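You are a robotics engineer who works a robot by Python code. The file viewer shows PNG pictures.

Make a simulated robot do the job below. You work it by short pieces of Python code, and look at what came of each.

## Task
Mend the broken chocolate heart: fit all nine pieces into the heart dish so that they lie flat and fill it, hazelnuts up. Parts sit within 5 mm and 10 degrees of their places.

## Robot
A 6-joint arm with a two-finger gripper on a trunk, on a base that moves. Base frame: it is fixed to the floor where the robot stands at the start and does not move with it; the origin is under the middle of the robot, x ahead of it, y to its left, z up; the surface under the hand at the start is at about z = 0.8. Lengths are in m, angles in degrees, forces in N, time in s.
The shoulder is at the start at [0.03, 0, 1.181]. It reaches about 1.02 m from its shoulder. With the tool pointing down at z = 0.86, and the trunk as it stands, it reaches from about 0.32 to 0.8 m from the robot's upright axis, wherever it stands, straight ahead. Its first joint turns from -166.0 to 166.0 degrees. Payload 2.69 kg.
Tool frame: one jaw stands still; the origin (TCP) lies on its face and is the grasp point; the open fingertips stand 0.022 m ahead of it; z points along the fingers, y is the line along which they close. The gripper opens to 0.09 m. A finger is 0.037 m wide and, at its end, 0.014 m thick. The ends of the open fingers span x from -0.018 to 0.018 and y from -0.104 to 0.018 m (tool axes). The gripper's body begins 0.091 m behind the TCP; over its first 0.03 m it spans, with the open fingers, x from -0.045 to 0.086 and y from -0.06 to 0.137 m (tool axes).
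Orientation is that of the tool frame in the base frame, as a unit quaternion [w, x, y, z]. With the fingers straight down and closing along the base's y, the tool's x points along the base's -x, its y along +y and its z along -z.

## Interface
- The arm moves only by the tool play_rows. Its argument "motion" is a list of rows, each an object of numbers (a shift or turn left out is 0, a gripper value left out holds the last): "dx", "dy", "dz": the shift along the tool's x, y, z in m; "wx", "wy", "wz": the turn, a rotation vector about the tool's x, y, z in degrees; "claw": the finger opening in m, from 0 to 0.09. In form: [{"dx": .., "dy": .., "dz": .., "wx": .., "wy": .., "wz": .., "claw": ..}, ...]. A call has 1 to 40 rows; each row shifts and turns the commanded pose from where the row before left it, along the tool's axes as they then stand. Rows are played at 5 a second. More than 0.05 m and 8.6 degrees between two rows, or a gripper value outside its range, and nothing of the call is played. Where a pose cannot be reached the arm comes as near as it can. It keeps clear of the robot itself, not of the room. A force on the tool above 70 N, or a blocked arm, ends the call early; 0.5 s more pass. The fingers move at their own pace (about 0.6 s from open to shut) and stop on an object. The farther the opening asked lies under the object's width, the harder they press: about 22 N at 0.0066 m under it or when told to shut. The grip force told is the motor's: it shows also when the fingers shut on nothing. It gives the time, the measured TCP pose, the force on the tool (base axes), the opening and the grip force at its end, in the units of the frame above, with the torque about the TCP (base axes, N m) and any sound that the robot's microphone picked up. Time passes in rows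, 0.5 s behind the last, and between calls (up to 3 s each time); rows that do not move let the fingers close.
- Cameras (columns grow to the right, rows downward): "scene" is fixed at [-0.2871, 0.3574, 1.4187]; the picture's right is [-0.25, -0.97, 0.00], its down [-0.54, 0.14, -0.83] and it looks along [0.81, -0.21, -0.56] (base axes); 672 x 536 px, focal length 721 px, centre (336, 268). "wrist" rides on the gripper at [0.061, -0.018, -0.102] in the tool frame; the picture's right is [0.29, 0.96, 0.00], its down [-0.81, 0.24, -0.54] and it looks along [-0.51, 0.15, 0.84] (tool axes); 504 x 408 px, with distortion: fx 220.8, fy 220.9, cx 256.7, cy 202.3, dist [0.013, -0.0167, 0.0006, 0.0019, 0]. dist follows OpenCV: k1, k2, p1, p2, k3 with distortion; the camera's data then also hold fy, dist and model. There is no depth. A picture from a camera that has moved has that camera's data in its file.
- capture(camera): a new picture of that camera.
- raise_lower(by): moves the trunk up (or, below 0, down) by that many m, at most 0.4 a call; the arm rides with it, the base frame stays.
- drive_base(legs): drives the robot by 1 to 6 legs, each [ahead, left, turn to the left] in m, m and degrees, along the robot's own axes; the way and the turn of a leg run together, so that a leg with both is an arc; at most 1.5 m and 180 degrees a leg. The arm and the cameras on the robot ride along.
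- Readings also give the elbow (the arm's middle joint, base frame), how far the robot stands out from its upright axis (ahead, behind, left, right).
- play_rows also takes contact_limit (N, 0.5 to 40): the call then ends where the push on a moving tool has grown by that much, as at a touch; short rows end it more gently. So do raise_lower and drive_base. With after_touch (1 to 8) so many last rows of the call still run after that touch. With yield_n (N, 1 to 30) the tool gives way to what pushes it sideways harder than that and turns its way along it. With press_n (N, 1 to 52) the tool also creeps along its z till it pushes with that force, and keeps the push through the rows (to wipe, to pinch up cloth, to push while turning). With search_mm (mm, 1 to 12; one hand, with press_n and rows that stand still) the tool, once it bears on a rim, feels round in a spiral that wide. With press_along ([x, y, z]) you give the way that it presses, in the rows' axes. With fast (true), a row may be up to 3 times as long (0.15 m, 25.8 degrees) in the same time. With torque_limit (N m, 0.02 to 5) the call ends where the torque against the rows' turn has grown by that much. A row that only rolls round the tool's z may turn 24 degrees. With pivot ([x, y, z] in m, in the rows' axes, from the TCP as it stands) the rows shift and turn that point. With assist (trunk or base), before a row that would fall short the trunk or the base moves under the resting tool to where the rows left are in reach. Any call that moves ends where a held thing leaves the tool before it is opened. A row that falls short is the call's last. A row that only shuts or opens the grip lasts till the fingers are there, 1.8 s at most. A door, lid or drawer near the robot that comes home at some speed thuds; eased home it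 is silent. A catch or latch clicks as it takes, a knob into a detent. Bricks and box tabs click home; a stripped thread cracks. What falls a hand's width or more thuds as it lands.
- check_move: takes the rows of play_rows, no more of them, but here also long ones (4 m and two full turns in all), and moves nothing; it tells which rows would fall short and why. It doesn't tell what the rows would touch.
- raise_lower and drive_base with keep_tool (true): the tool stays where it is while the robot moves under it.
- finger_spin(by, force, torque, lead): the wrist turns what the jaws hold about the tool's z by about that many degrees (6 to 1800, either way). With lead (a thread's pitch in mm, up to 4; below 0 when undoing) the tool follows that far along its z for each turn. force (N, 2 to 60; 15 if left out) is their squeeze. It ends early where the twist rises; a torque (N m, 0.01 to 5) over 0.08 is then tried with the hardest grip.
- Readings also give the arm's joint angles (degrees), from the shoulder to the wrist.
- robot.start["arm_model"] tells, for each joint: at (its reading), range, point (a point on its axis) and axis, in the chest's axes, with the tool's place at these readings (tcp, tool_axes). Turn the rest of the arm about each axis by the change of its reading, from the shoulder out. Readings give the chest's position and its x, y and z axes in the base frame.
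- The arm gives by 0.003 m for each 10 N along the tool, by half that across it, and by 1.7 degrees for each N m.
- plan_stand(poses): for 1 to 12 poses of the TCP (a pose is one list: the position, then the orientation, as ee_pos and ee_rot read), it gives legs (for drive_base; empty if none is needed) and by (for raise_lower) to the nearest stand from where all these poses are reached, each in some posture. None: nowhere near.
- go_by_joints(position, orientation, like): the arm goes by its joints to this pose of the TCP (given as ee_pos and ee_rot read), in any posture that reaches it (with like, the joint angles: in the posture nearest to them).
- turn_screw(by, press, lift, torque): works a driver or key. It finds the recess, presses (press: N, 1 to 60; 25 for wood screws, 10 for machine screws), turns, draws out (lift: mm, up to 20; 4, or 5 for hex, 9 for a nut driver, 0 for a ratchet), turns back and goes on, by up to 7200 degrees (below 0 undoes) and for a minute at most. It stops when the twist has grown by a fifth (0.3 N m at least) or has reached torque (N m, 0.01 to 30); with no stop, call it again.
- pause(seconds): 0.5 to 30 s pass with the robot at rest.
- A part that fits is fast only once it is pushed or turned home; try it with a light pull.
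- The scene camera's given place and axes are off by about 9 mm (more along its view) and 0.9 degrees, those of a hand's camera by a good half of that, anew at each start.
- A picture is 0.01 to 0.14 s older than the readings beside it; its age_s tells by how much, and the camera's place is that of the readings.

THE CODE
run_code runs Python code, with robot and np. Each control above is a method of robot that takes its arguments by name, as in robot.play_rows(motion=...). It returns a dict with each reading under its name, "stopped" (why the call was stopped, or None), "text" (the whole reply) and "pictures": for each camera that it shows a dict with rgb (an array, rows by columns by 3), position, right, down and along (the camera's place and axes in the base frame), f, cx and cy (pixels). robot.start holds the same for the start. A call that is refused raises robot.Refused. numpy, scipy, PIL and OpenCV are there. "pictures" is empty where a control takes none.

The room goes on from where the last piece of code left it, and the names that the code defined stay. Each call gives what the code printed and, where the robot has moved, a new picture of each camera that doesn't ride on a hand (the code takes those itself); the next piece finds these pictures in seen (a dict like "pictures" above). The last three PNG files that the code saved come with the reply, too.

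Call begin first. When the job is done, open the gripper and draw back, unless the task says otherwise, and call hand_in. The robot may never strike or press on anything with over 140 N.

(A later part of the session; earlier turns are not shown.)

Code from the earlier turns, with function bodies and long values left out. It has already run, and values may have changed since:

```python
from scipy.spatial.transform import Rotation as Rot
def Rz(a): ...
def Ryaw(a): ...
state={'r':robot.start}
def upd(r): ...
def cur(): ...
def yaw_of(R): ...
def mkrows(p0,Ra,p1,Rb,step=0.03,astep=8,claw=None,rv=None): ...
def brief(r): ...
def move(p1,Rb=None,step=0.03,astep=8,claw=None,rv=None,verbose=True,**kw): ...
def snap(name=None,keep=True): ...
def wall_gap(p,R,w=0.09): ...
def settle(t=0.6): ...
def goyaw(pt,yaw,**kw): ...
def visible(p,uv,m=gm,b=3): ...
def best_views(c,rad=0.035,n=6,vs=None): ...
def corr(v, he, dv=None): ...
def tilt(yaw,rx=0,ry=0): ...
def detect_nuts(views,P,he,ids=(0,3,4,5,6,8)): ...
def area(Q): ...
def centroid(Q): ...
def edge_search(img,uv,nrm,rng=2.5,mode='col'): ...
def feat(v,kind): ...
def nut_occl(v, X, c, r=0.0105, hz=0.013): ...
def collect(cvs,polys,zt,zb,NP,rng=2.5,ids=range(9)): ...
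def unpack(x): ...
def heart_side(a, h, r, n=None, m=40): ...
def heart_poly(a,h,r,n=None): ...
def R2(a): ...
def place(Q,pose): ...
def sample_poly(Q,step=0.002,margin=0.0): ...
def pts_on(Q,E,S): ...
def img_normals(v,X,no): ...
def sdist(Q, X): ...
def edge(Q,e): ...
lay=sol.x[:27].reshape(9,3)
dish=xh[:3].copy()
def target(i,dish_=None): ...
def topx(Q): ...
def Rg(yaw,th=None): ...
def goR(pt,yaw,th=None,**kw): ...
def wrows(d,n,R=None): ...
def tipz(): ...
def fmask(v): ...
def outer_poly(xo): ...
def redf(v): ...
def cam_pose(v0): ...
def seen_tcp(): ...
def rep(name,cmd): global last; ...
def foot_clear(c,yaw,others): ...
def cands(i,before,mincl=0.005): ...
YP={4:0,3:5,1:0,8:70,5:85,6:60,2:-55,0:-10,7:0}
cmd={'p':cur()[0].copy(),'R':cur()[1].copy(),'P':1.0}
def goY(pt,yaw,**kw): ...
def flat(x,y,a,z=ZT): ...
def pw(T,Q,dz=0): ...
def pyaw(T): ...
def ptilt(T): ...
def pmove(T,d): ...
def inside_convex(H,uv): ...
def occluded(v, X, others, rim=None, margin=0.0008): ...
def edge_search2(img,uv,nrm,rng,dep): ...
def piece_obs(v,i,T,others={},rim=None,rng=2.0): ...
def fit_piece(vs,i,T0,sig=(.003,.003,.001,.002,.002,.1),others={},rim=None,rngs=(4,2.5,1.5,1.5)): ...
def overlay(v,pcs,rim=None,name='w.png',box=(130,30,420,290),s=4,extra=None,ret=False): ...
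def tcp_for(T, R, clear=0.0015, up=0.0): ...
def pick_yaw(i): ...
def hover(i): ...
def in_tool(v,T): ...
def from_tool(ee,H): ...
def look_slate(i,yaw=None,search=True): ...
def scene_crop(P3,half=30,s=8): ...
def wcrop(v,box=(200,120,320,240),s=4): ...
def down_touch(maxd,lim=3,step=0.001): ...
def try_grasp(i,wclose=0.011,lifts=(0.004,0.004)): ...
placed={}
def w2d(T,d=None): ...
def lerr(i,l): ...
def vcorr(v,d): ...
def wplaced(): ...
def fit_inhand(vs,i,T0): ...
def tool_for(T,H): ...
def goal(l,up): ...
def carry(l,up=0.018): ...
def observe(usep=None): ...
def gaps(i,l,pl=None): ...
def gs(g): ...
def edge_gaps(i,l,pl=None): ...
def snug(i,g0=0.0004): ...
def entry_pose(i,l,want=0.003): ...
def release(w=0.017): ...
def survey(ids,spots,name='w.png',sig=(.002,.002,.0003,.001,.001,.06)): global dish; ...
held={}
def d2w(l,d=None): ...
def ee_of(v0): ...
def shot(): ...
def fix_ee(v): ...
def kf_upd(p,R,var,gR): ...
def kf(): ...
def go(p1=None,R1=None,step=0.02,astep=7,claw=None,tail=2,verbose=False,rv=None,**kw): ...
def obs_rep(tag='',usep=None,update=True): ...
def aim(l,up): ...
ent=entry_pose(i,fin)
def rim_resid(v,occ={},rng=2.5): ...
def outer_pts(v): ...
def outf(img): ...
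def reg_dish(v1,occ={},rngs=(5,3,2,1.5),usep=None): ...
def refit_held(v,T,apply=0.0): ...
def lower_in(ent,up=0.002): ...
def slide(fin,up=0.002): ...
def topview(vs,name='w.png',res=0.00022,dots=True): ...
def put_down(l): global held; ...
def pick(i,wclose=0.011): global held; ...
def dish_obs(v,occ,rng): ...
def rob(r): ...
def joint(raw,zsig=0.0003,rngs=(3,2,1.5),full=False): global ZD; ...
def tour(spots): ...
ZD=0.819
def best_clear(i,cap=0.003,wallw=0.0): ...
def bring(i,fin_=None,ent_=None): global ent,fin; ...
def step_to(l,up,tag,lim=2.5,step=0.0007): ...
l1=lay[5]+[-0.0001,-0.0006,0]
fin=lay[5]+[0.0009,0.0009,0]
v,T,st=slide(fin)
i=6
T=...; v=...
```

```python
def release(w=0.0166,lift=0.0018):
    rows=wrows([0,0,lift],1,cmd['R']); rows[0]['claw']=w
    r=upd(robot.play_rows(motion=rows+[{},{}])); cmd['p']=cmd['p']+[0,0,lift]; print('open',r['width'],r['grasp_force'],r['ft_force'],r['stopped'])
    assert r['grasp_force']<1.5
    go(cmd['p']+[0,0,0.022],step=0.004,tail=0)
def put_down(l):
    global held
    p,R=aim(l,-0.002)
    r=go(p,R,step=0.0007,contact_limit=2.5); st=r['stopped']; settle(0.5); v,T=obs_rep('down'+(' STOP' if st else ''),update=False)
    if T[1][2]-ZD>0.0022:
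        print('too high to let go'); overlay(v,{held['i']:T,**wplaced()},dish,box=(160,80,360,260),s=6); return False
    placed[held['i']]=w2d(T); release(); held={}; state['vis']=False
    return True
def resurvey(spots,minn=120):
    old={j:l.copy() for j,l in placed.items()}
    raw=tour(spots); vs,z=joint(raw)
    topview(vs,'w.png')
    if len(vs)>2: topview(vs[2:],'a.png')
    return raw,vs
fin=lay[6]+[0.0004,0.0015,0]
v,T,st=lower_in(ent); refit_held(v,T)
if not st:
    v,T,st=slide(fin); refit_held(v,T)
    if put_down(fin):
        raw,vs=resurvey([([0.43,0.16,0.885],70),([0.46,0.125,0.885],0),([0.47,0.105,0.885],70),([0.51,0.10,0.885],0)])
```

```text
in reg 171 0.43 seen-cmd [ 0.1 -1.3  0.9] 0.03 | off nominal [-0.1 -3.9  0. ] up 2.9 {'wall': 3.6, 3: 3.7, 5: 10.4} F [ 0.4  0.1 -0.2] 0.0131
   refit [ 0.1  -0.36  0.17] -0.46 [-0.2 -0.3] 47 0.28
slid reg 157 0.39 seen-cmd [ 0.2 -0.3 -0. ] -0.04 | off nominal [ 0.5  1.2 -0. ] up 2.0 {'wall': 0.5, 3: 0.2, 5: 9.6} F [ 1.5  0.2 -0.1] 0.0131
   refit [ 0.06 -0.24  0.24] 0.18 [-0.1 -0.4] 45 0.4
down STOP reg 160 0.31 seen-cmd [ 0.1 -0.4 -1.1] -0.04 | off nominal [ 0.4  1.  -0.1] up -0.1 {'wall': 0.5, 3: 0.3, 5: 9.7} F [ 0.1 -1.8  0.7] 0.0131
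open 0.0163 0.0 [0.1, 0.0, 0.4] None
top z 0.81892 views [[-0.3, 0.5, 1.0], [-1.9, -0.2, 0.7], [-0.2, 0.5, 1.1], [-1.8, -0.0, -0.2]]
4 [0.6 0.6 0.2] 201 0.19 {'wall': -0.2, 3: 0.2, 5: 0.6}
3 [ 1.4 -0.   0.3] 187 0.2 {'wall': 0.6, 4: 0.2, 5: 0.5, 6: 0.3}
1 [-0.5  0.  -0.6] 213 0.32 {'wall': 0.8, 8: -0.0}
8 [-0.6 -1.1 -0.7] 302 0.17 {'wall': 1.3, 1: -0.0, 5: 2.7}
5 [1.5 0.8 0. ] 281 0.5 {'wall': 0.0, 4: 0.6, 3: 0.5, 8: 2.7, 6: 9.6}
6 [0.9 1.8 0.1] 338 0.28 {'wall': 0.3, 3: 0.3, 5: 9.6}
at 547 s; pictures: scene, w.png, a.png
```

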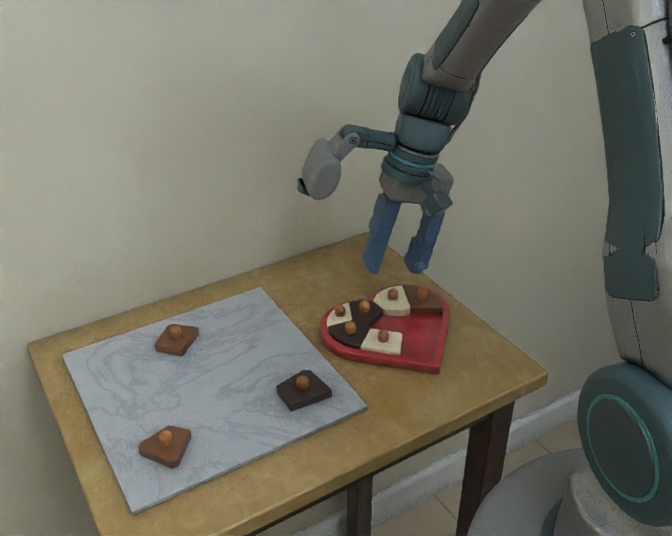

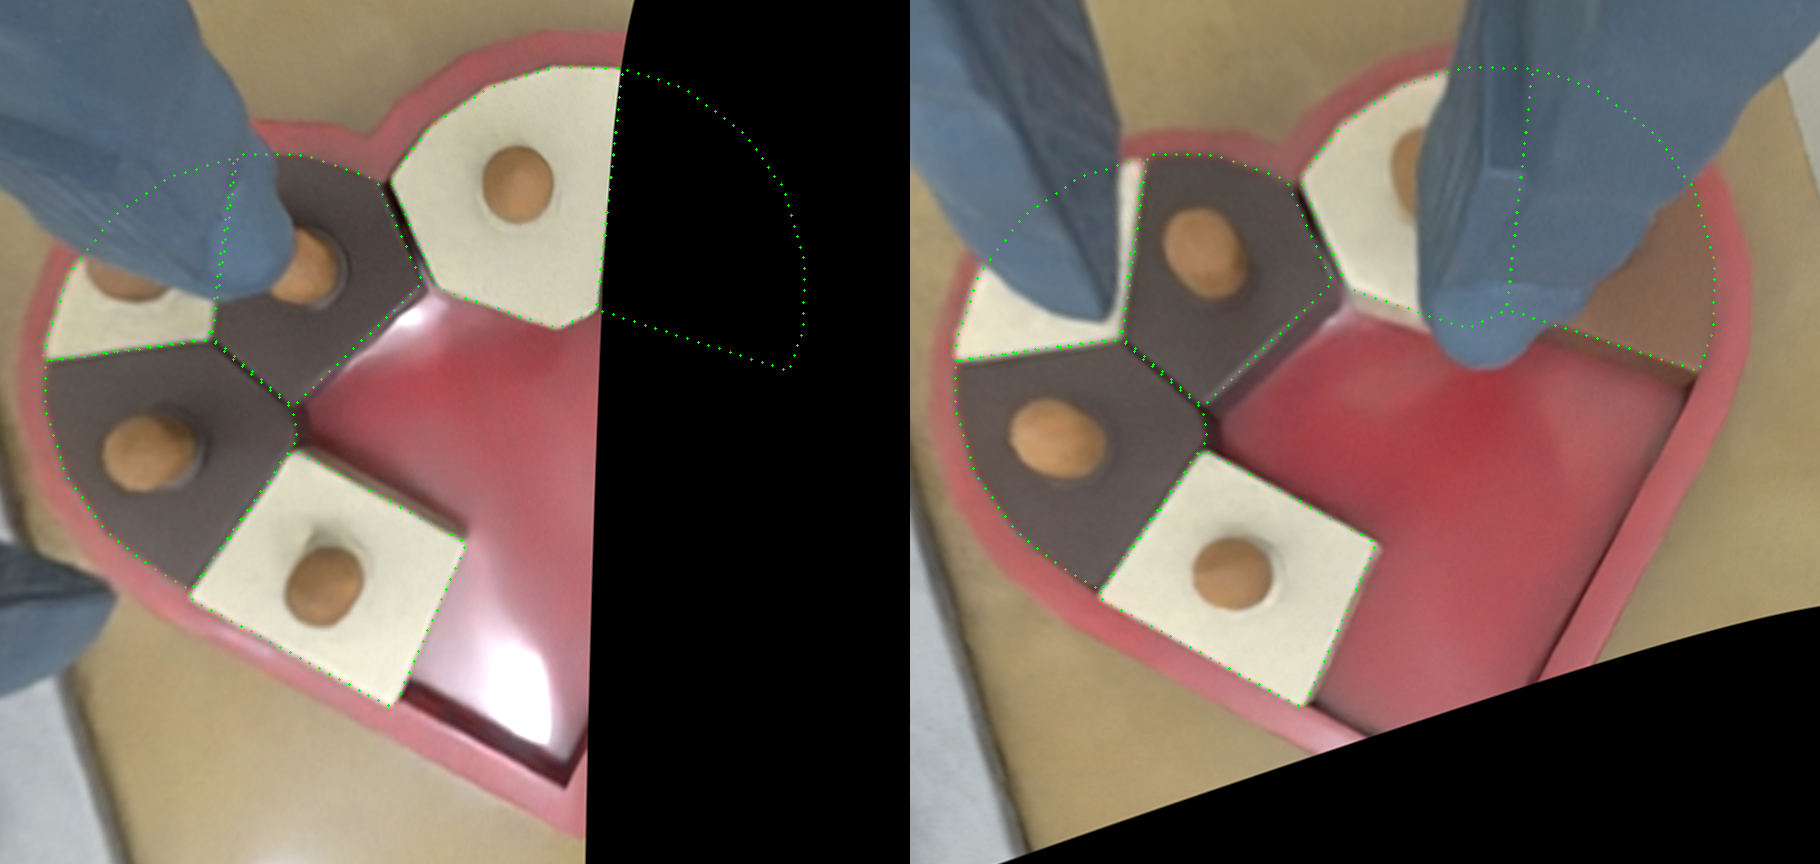

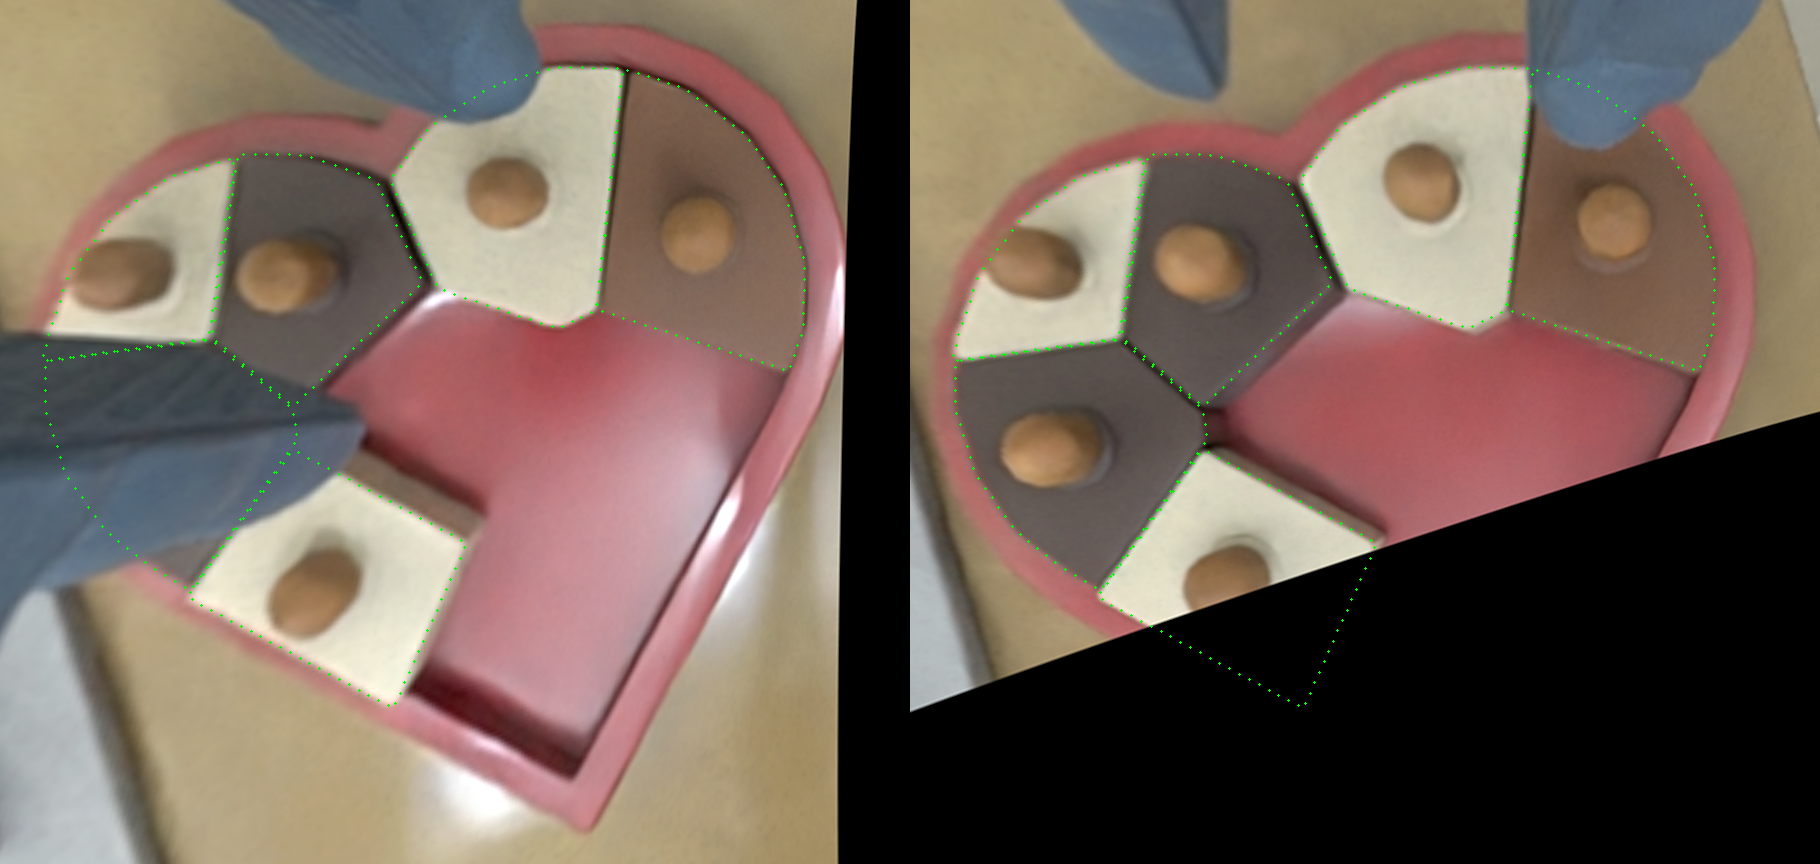

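```python
YP[2]=5; i=2
f2=lay[2]+[0.0012,0.0012,0]
print(gs(gaps(2,f2)), foot_clear(d2w(f2)[1][:2],5,[T[1][:2] for T in wplaced().values()]))
if pick(i): v,T=bring(i,f2,entry_pose(i,f2,0.0026))
```

```text
{'wall': 26.6, 3: -0.4, 8: 0.6, 5: 1.3, 6: 1.6} 0.0068614127859922235
pick yaw -7.5 wall gap 0.204
piece seen [0.32 0.2  0.16] -0.74 60 0.22
touch True [0.3043 0.4226 0.8207] [-1.1, 0.3, 1.7]
touch True [0.3041 0.4217 0.8191] [0.6, 0.8, 1.5] 0.0159 0.0
closed [0.3043 0.4216 0.8197] [-0.3, -0.2, 1.1] 0.0133 7.9
closed: in hand [ -0.42 -10.51  20.76] -0.46 38 0.19 z 0.8193
lift 0.0133 8.0 in hand [ -0.61 -10.44  20.83] -0.44 [0.5 0.1] 36 0.15
lift 0.0133 7.8 in hand [ -0.61 -10.45  20.82] -0.17 [0.6 0.3] 39 0.21
final [1.2 1.2 0. ] {'wall': 26.6, 3: -0.4, 8: 0.6, 5: 1.3, 6: 1.6} entry [-5.7 -6.2 -0.1] {'wall': 31.1, 3: 7.9, 1: 8.6, 8: 2.1, 5: 10.7, 6: 2.1}
t 576.3 pos [0.4377, 0.0971, 0.8593] yaw 5.2 F [-1.1, 0.3, -0.3] w 0.0133 g 7.6 J [-4.5, 18.5, 0.0, 127.1, 27.0, 37.4, -22.8] stop None
hover reg 495 0.38 seen-cmd [-1.8 -0.2  0.3] 0.2 | off nominal [-7.3 -6.   0.1] up 17.4 {'wall': 30.1, 3: 8.2, 1: 10.0, 8: 3.5, 6: 0.8} F [-1.1  0.3 -0.3] 0.0133
   refit [-0.65  1.09  0.02] 3.4 [-0.  -0.1] 32 0.55
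hover reg 491 0.45 seen-cmd [0.2 0.1 0.7] 0.17 | off nominal [-5.4 -6.1  0.1] up 15.7 {'wall': 31.3, 3: 7.7, 1: 8.4, 8: 1.9, 5: 10.5, 6: 2.1} F [ 0.7  0.  -0.2] 0.0133
   refit [0.13 0.18 0.02] 0.25 [ 0.  -0.2] 30 0.17
hover reg 486 0.44 seen-cmd [-0.4  0.5  0.4] 0.31 | off nominal [-5.9 -5.6  0.3] up 13.9 {'wall': 31.4, 3: 7.3, 1: 9.0, 8: 2.5, 5: 10.6, 6: 1.5} F [ 0.1 -1.3 -0.5] 0.0133
   refit [0.02 0.04 0.03] 0.06 [-0.1 -0.3] 34 0.15
at 578 s; pictures: scene, a.png, w.png
```

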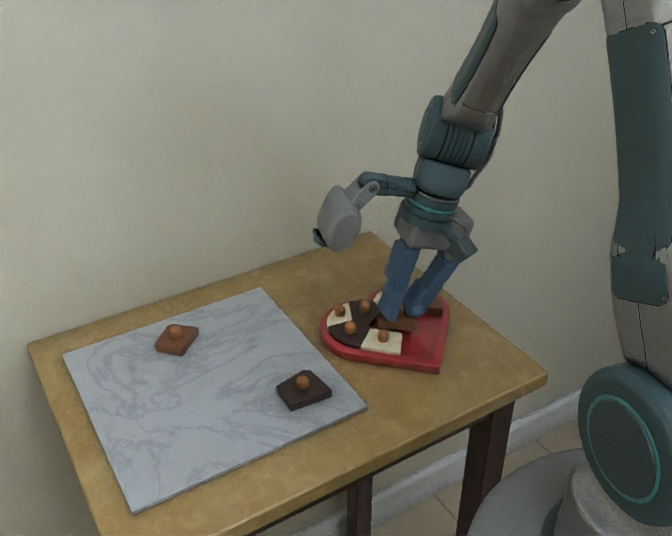

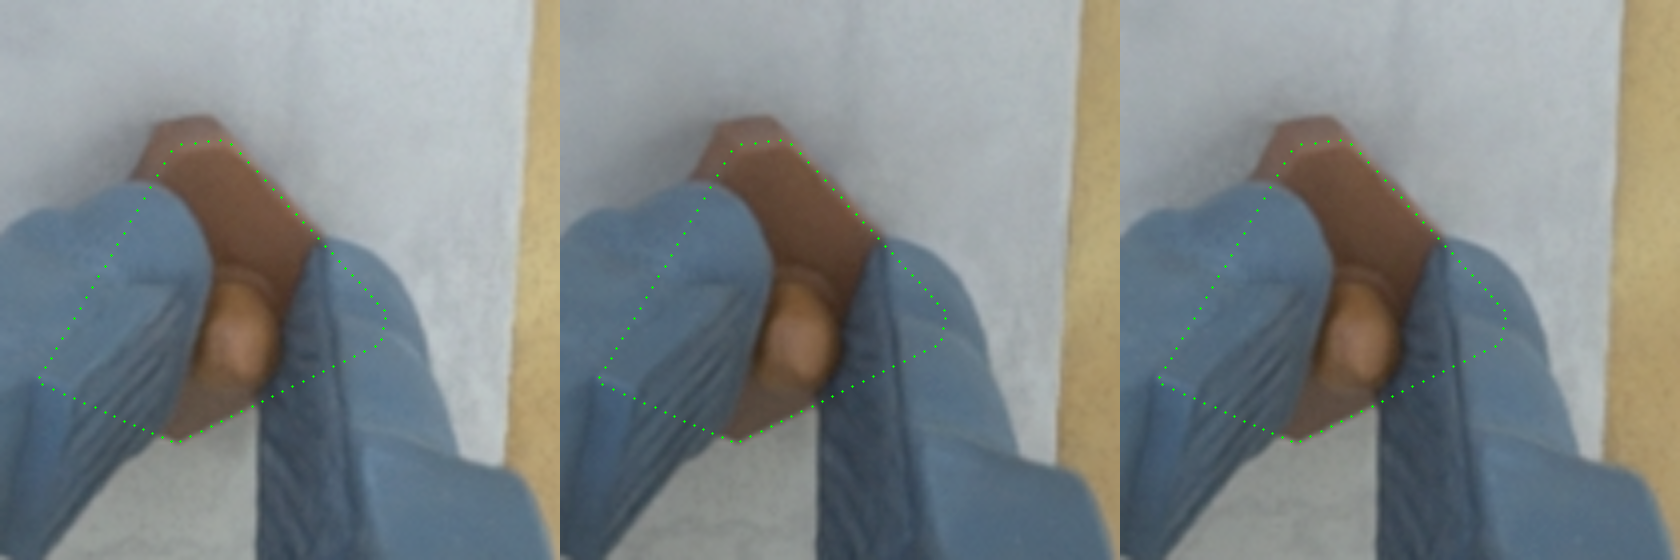

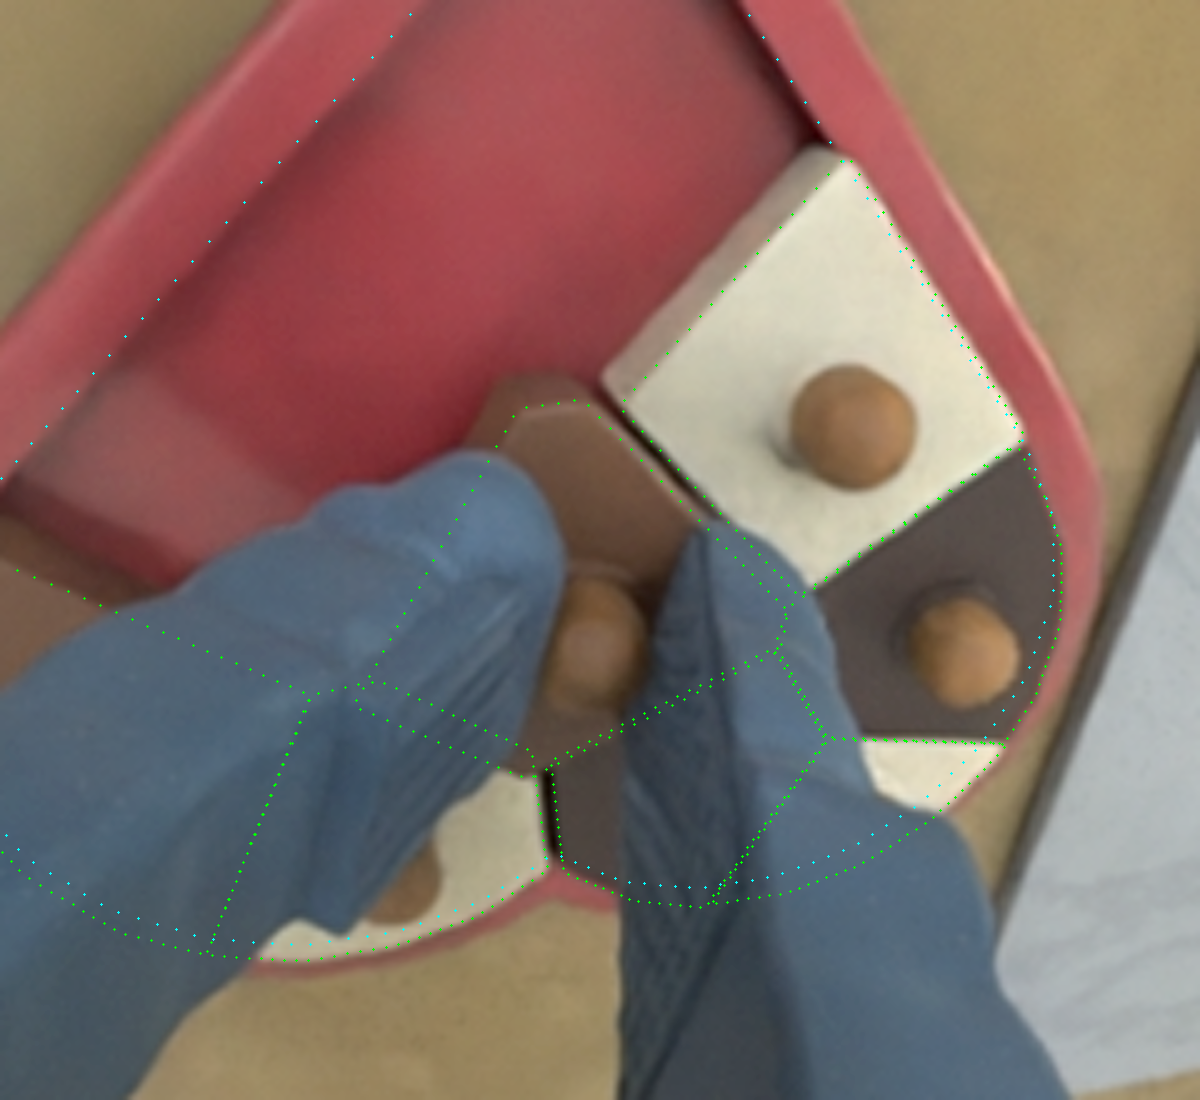

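```python
vr=held['ref']; T,n,e=fit_piece([vr],i,from_tool(vr['ee'],held['H0']),sig=(.001,.001,.0002,.001,.001,.03),rngs=(3,2,1.5)); Hs=in_tool(vr,T)
print('in-hand now vs slate',((held['H'][1]-Hs[1])*1000).round(2),np.degrees(Rot.from_matrix(held['H'][0]@Hs[0].T).as_rotvec()).round(2))
held['H']=Hs
fin=lay[2]+[0.0014,0.0008,0]
go(*aim(ent,0.0135),step=0.003); v,T=obs_rep('hover',usep=list(placed)); refit_held(v,T)
v,T,st=lower_in(ent,0.0025); refit_held(v,T)
if not st:
    v,T,st=slide(fin,0.0025); refit_held(v,T)
overlay(v,{i:T,**wplaced()},dish,box=(130,60,370,280),s=5)
```

```text
in-hand now vs slate [0.17 0.49 0.14] [-0.01  0.4  -1.38]
hover reg 486 0.42 seen-cmd [ 1.1 -0.7 -0.9] -0.16 | off nominal [-4.8 -7.1 -0.2] up 12.5 {'wall': 31.1, 3: 8.7, 1: 7.4, 8: 0.9, 5: 10.4, 6: 3.3} F [ 0.6  0.6 -0.2] 0.0133
   refit [-0.13  0.52  0.03] 1.33 [ 0.1 -0.3] 35 0.15
in reg 234 0.53 seen-cmd [ 0.  -0.6 -0.6] -0.05 | off nominal [-5.8 -6.8 -0.1] up 1.9 {'wall': 30.7, 3: 8.4, 1: 8.4, 8: 1.9, 5: 11.1, 6: 2.3} F [ 0.1 -0.1 -1.3] 0.0133
   refit [0.05 0.25 0.01] 0.05 [-0.2 -0.2] 34 0.2
slid reg 230 0.42 seen-cmd [ 0.7 -0.7  0.9] -0.14 | off nominal [ 1.9  0.  -0.1] up 3.4 {'wall': 26.1, 3: 0.7, 1: 11.0, 8: -0.6, 5: 1.2, 6: 2.9} F [ 0.4  0.5 -0.3] 0.0133
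   refit [ 0.25  0.3  -0.02] 0.57 [ 0.2 -0. ] 37 0.12
at 585 s; pictures: scene, w.png
```

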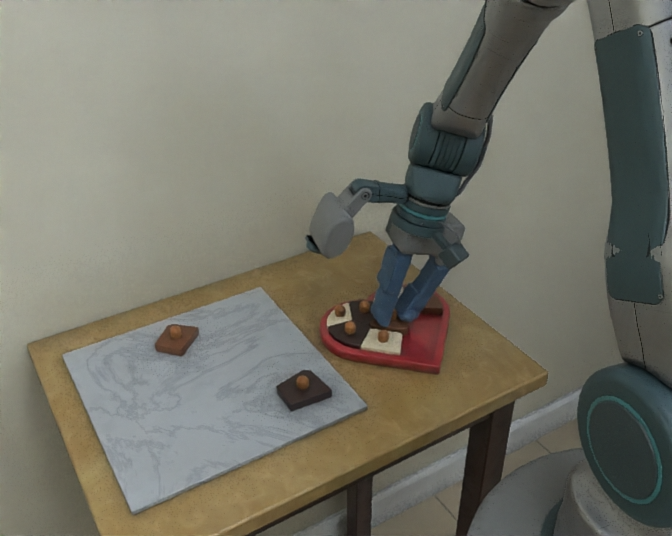

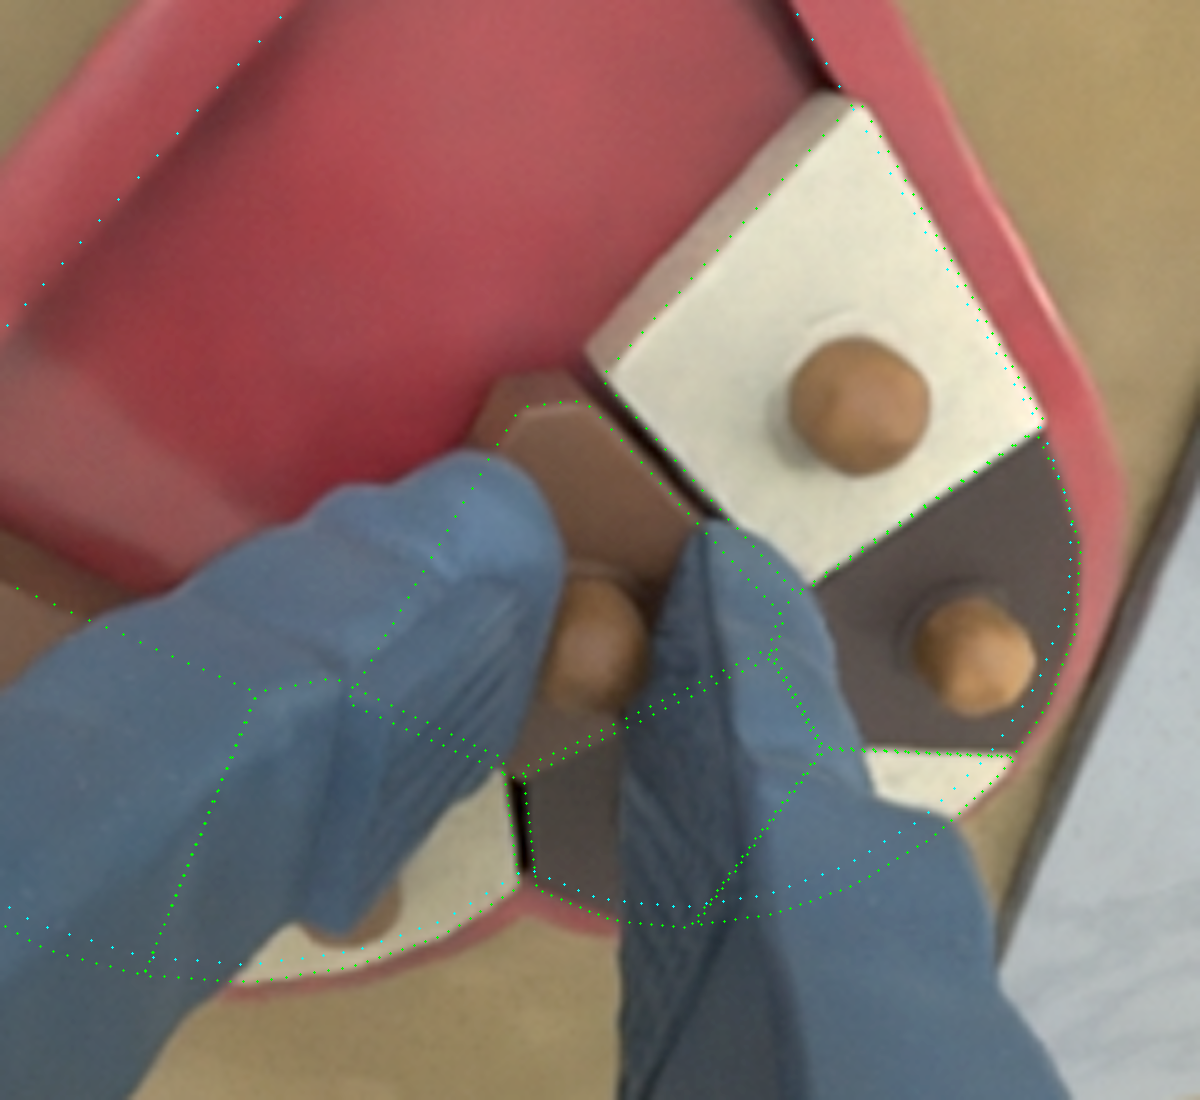

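```python
fin=lay[2]+[0.0014,0.0011,0]
if put_down(fin):
    raw,vs=resurvey([([0.47,0.115,0.885],0),([0.445,0.12,0.885],70),([0.505,0.085,0.885],0),([0.42,0.16,0.885],70)])
    for j in (0,7):
        e=best_clear(j); print(j,lerr(j,e).round(1),gs(gaps(j,e)))
```

```text
down reg 222 0.5 seen-cmd [ 1.2 -1.8  1.2] -0.13 | off nominal [ 2.  -0.8 -0.1] up -0.9 {'wall': 26.1, 3: 1.5, 1: 10.1, 8: -1.2, 5: 1.5, 6: 3.6} F [0.  0.2 1.6] 0.0133
open 0.0163 0.0 [-0.3, -0.1, 0.1] None
top z 0.81843 views [[-0.8, -1.1, -0.1], [-2.2, -0.2, 0.8], [-1.4, -0.8, 0.0], [-1.0, -0.4, 0.1]]
4 [0.8 1.  0.3] 204 0.13 {'wall': -0.7, 3: 0.2, 5: 0.3}
3 [1.6 0.3 0.1] 199 0.14 {'wall': 0.2, 4: 0.2, 5: 0.5, 6: 0.5, 2: 1.1}
1 [-0.  -0.9 -0.3] 165 0.35 {'wall': -0.2, 8: 0.1}
8 [ 0.4 -2.1 -0.4] 319 0.22 {'wall': -0.2, 1: 0.1, 5: 4.3, 2: 1.0}
5 [2.1 1.3 0.4] 198 0.31 {'wall': -0.5, 4: 0.3, 3: 0.5, 8: 4.3, 6: 10.1, 2: 2.3}
6 [0.9 2.1 0. ] 349 0.2 {'wall': 0.1, 3: 0.5, 5: 10.1, 2: 2.4}
2 [ 1.1 -0.   1.4] 374 0.3 {'wall': 26.6, 3: 1.1, 8: 1.0, 5: 2.3, 6: 2.4}
0 [-0.1  0.5  0.7] {'wall': 1.0, 1: 1.5, 8: 1.3, 6: 11.4, 2: 1.0}
7 [ 0.6 -0.2 -0.2] {'wall': 1.4, 6: 2.9, 2: 1.4}
at 603 s; pictures: scene, w.png, a.png
```

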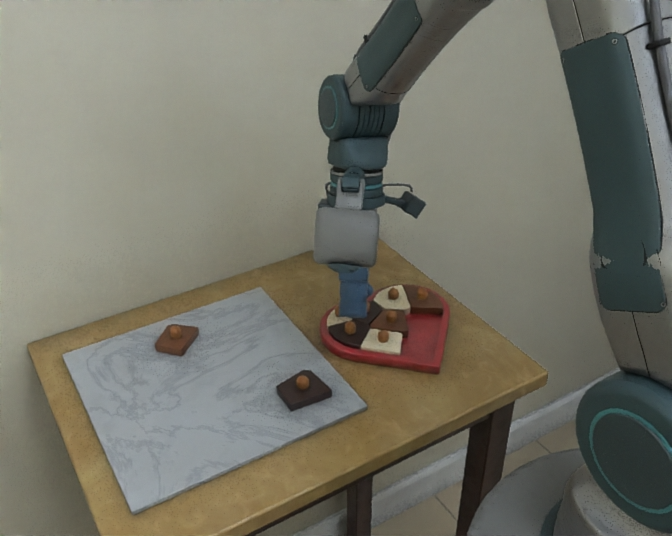

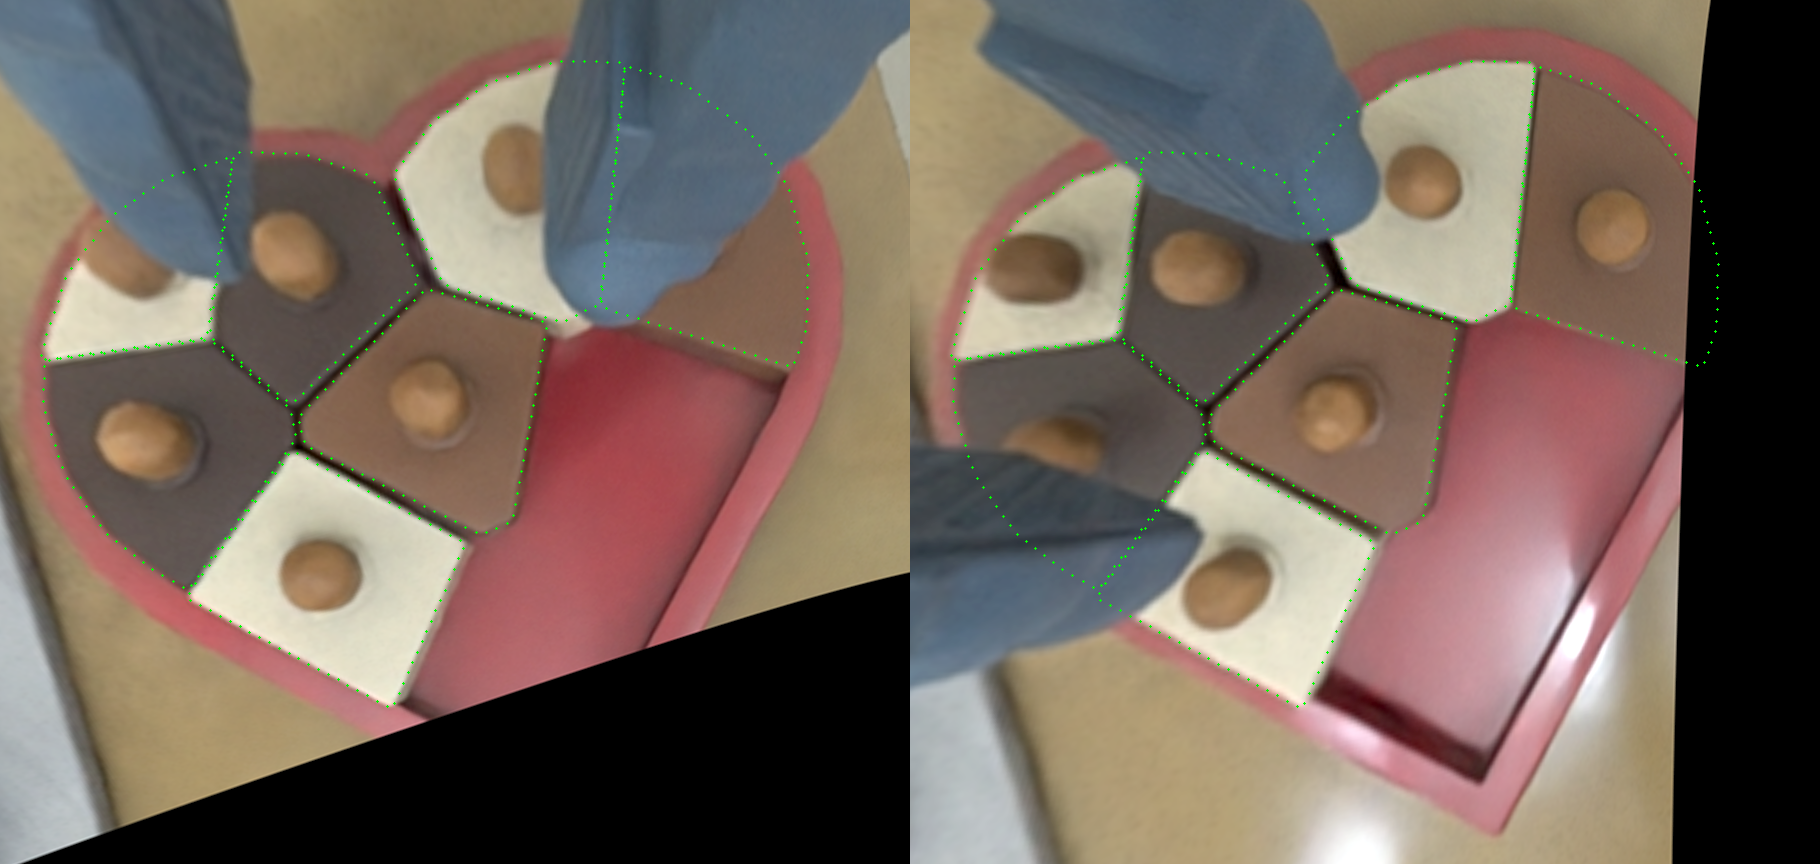

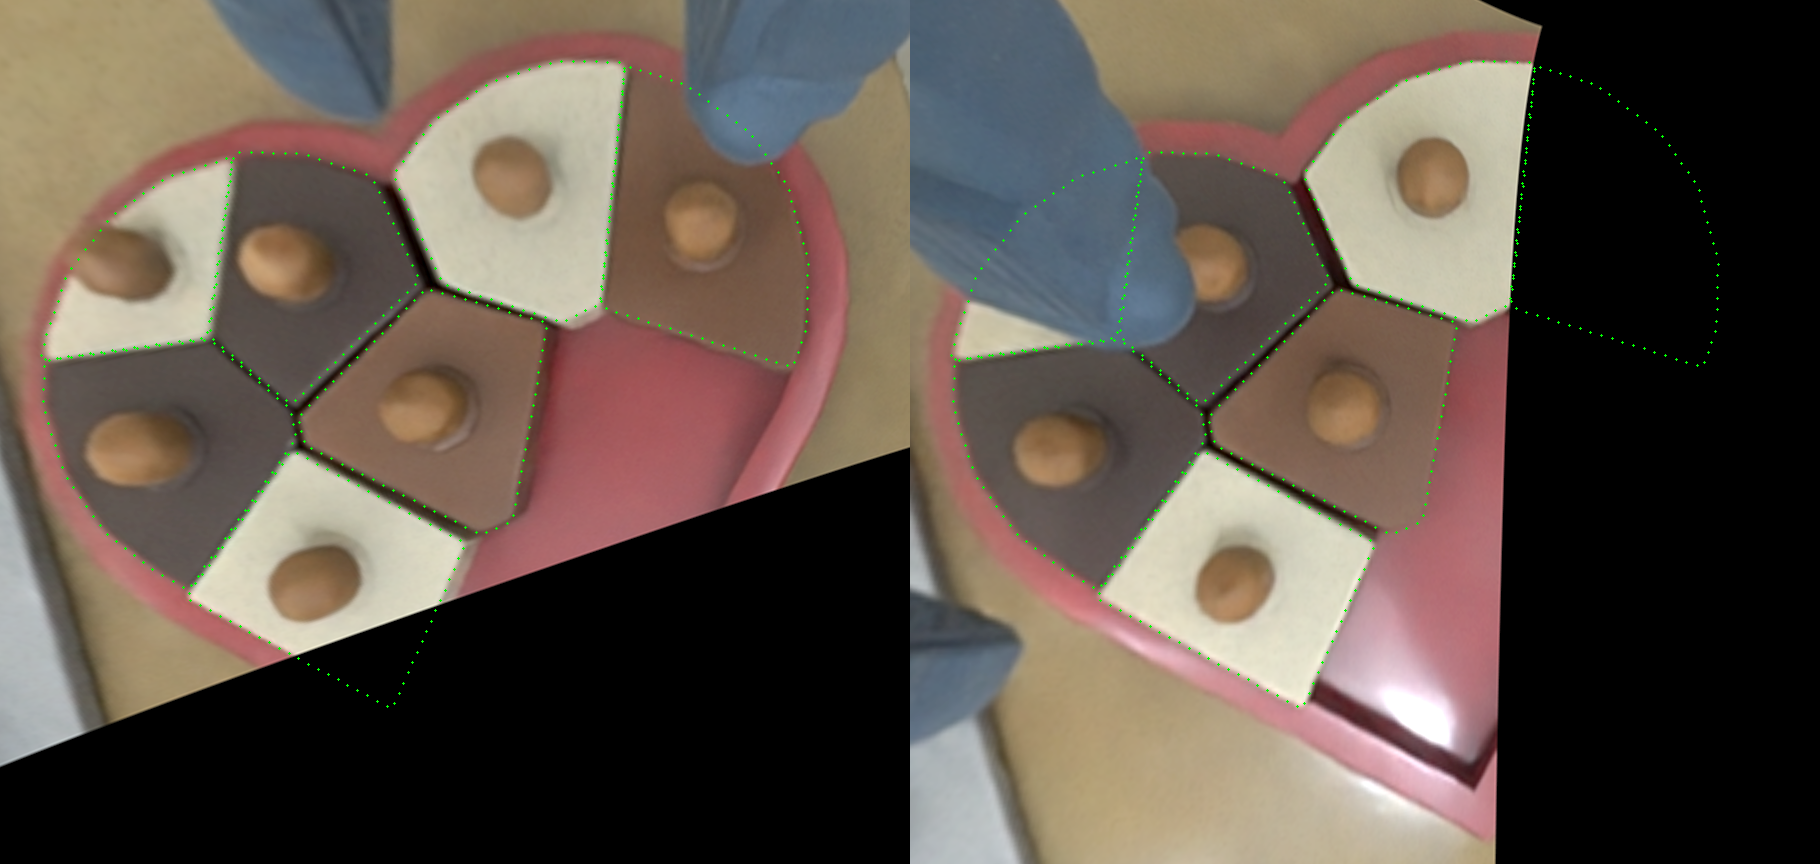

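```python
ZD=0.8188; i=0
e1=lay[0]+[-0.0011,-0.0006,np.radians(0.6)]; e2=lay[0]+[0.0001,0.0014,np.radians(0.3)]; f0=lay[0]+[0.0011,0.0,0]
for l in (e1,e2,f0): print(gs(gaps(0,l)),foot_clear(d2w(l)[1][:2],YP[0],[T[1][:2] for T in wplaced().values()]))
if pick(i):
    Hs=held['H']; v,T=bring(i,f0,e1)
    print('in-hand now vs slate',((held['H'][1]-Hs[1])*1000).round(2),np.degrees(Rot.from_matrix(held['H'][0]@Hs[0].T).as_rotvec()).round(2))
```

```text
{'wall': -0.5, 1: 1.8, 8: 2.5, 2: 2.4} 0.011236892555663337
{'wall': 1.7, 1: 2.0, 8: 1.0, 6: 10.4, 2: 0.0} 0.008910907069428233
{'wall': 1.0, 1: 0.5, 8: 0.3, 6: 11.8, 2: 0.6} 0.009711780756320527
pick yaw -60.3 wall gap 0.162
piece seen [ 1.5  -0.63 -1.64] -0.16 63 0.13
touch True [0.3611 0.2492 0.8203] [-0.5, -0.5, 1.4]
touch True [0.3603 0.2506 0.8209] [0.5, 0.6, -0.3] 0.0193 0.0
closed [0.3602 0.2508 0.8208] [-0.7, 0.5, 1.4] 0.0134 6.3
closed: in hand [  0.63 -10.09  22.  ] 0.05 51 0.22 z 0.8171
lift 0.0134 6.7 in hand [  0.67 -10.06  22.17] -0.58 [2.2 0.6] 52 0.24
lift 0.0134 6.4 in hand [  0.52 -10.05  22.17] -0.36 [2.3 0.5] 52 0.21
final [1.1 0.  0. ] {'wall': 1.0, 1: 0.5, 8: 0.3, 6: 11.8, 2: 0.6} entry [-1.1 -0.6  0.6] {'wall': -0.5, 1: 1.8, 8: 2.5, 2: 2.4}
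t 629.9 pos [0.4358, 0.0578, 0.8605] yaw -9.6 F [0.2, 0.6, -0.7] w 0.0134 g 6.5 J [0.8, 16.5, 0.0, 130.0, 28.8, 34.2, -15.3] stop None
hover reg 512 0.32 seen-cmd [-0.2 -0.5  0.8] 0.13 | off nominal [-1.5 -1.3  0.7] up 18.0 {'wall': -1.3, 1: 1.7, 8: 3.0, 2: 3.3} F [ 0.2  0.6 -0.7] 0.0134
   refit [ 0.09  0.07 -0.18] 0.13 [0.3 0.4] 47 0.22
hover reg 506 0.31 seen-cmd [ 0.1 -0.5 -0.3] 0.12 | off nominal [-1.2 -1.   0.7] up 14.7 {'wall': -0.9, 1: 1.5, 8: 2.6, 2: 2.9} F [ 0.3  0.1 -0.3] 0.0134
   refit [ 0.03  0.01 -0.18] -0.07 [0.3 0.4] 49 0.24
hover reg 512 0.35 seen-cmd [ 0.8 -0.2 -0.1] 0.14 | off nominal [-0.5 -0.9  0.8] up 13.4 {'wall': -0.3, 1: 1.0, 8: 1.9, 2: 2.5} F [-0.3 -0.8 -0.9] 0.0134
   refit [ 0.03  0.07 -0.16] 0.08 [0.4 0.4] 45 0.3
in-hand now vs slate [-0.04  0.04  0.01] [-0.    0.01 -0.03]
at 632 s; pictures: scene, a.png, w.png
```

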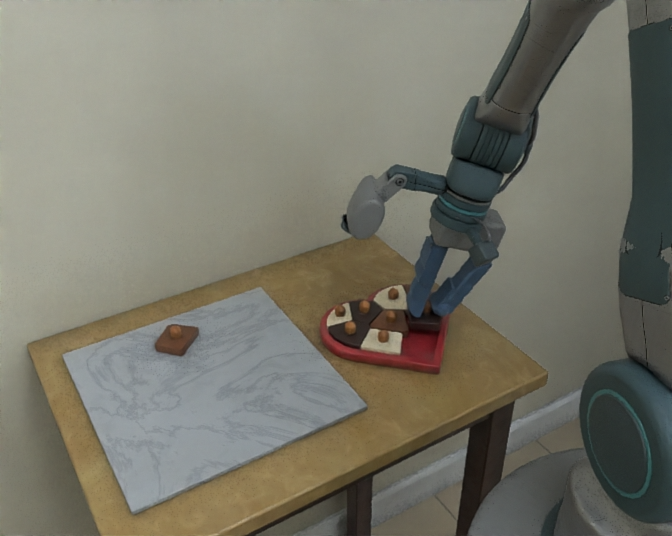

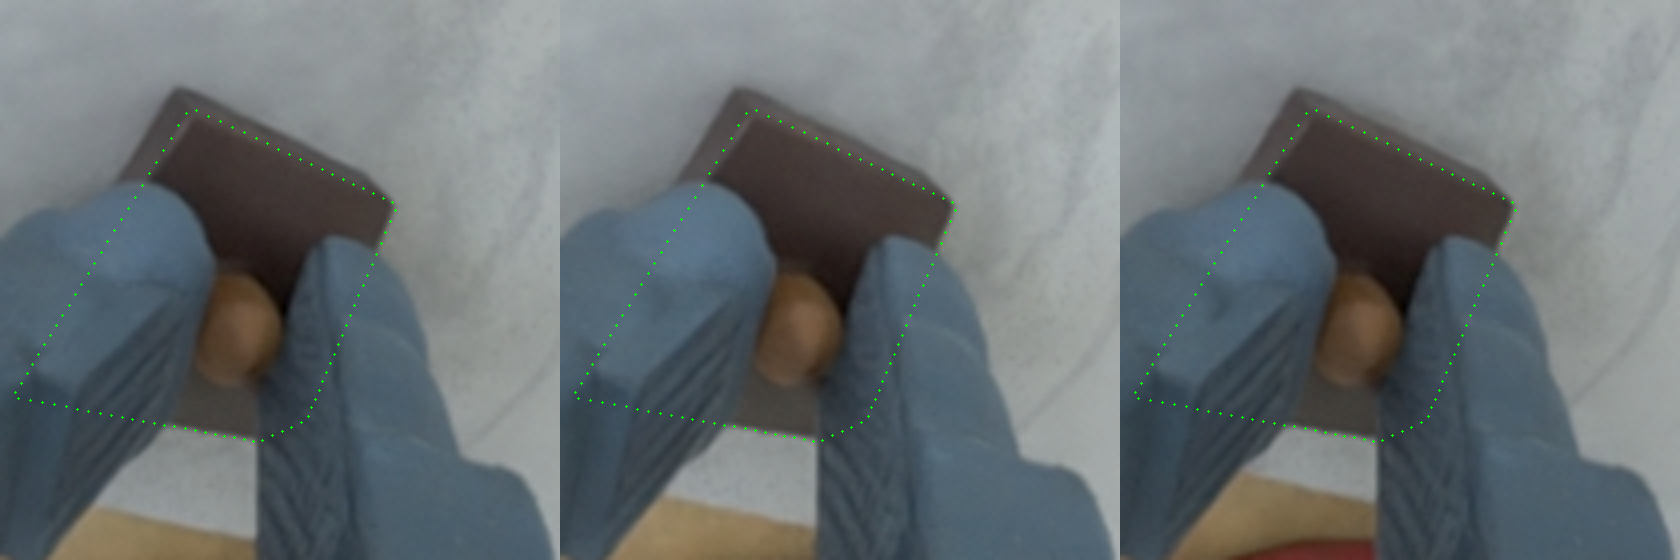

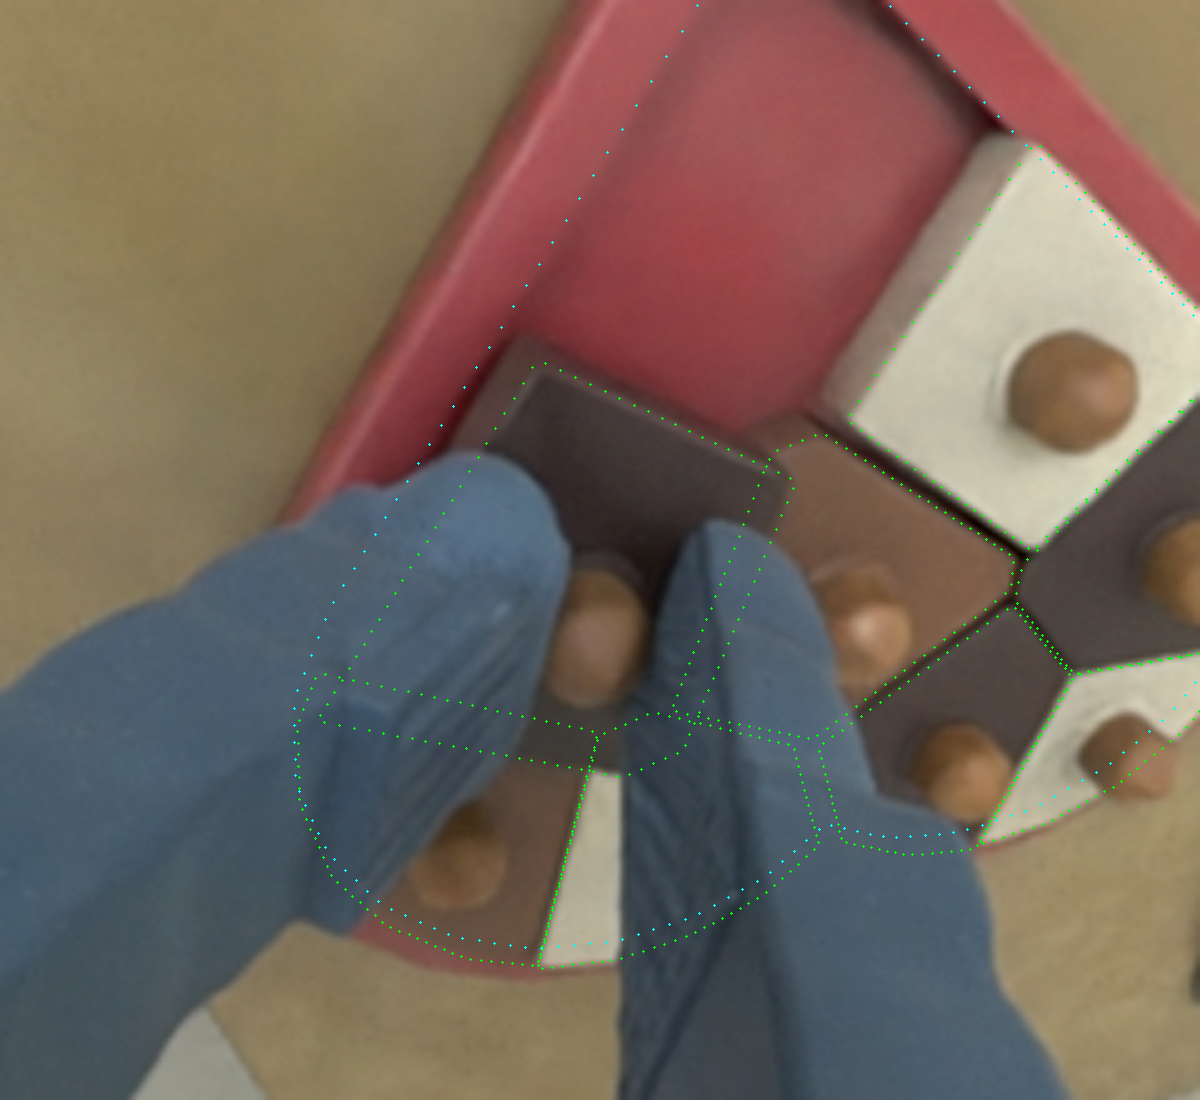

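```python
e1=lay[0]+[-0.0017,-0.0004,np.radians(0.6)]; e2=lay[0]+[0.0000,0.0016,np.radians(0.3)]
print(gs(gaps(0,e1)),gs(gaps(0,e2)))
v,T,st=step_to(e1,0.0132,'hover')
v,T,st=step_to(e1,0.0092,'stage1')
if not st: v,T,st=step_to(e2,0.0090,'shift')
if not st and gaps(0,w2d(T))['wall']>0.0007: v,T,st=step_to(e2,0.002,'stage2')
overlay(v,{i:T,**wplaced()},dish,box=(130,60,370,280),s=5)
```

```text
{'wall': -0.7, 1: 2.4, 8: 3.1, 2: 2.5} {'wall': 1.8, 1: 2.2, 8: 1.1, 6: 10.2, 2: -0.1}
hover reg 160 0.37 seen-cmd [ 0.7 -0.4 -0.2] 0.44 | off nominal [-1.  -1.1  1. ] up 13.0 {'wall': -0.9, 1: 1.2, 8: 2.4, 2: 2.9} F [ 0.6  0.4 -0.3] 0.0134
   refit [ 0.02  0.15 -0.15] 0.08 [-0.3  0.5] 50 0.23
stage1 reg 160 0.4 seen-cmd [-0.3 -0.3  0.2] 0.47 | off nominal [-1.9 -0.7  1. ] up 9.4 {'wall': -1.2, 1: 2.2, 8: 3.2, 2: 3.0} F [ 0.3 -0.1 -0.9] 0.0134
   refit [ 0.03  0.05 -0.12] 0.76 [-0.3  0.3] 48 0.22
shift reg 168 0.4 seen-cmd [ 0.9 -0.5 -0.3] 0.17 | off nominal [0.8 0.8 0.4] up 8.7 {'wall': 1.7, 1: 1.1, 8: 0.4, 6: 11.0, 2: 0.2} F [ 0.1  0.5 -0.2] 0.0134
   refit [-0.05 -0.06 -0.14] -0.48 [-0.2  0.5] 49 0.21
stage2 reg 165 0.43 seen-cmd [ 0.  -0.3 -0.4] -0.01 | off nominal [-0.1  1.3  0.3] up 1.6 {'wall': 1.5, 1: 2.1, 8: 1.2, 6: 10.5, 2: 0.2} F [ 0.2  0.2 -0.2] 0.0134
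   refit [-0.14 -0.08 -0.05] -0.34 [ 0.7 -0.3] 51 0.26
at 639 s; pictures: scene, w.png
```

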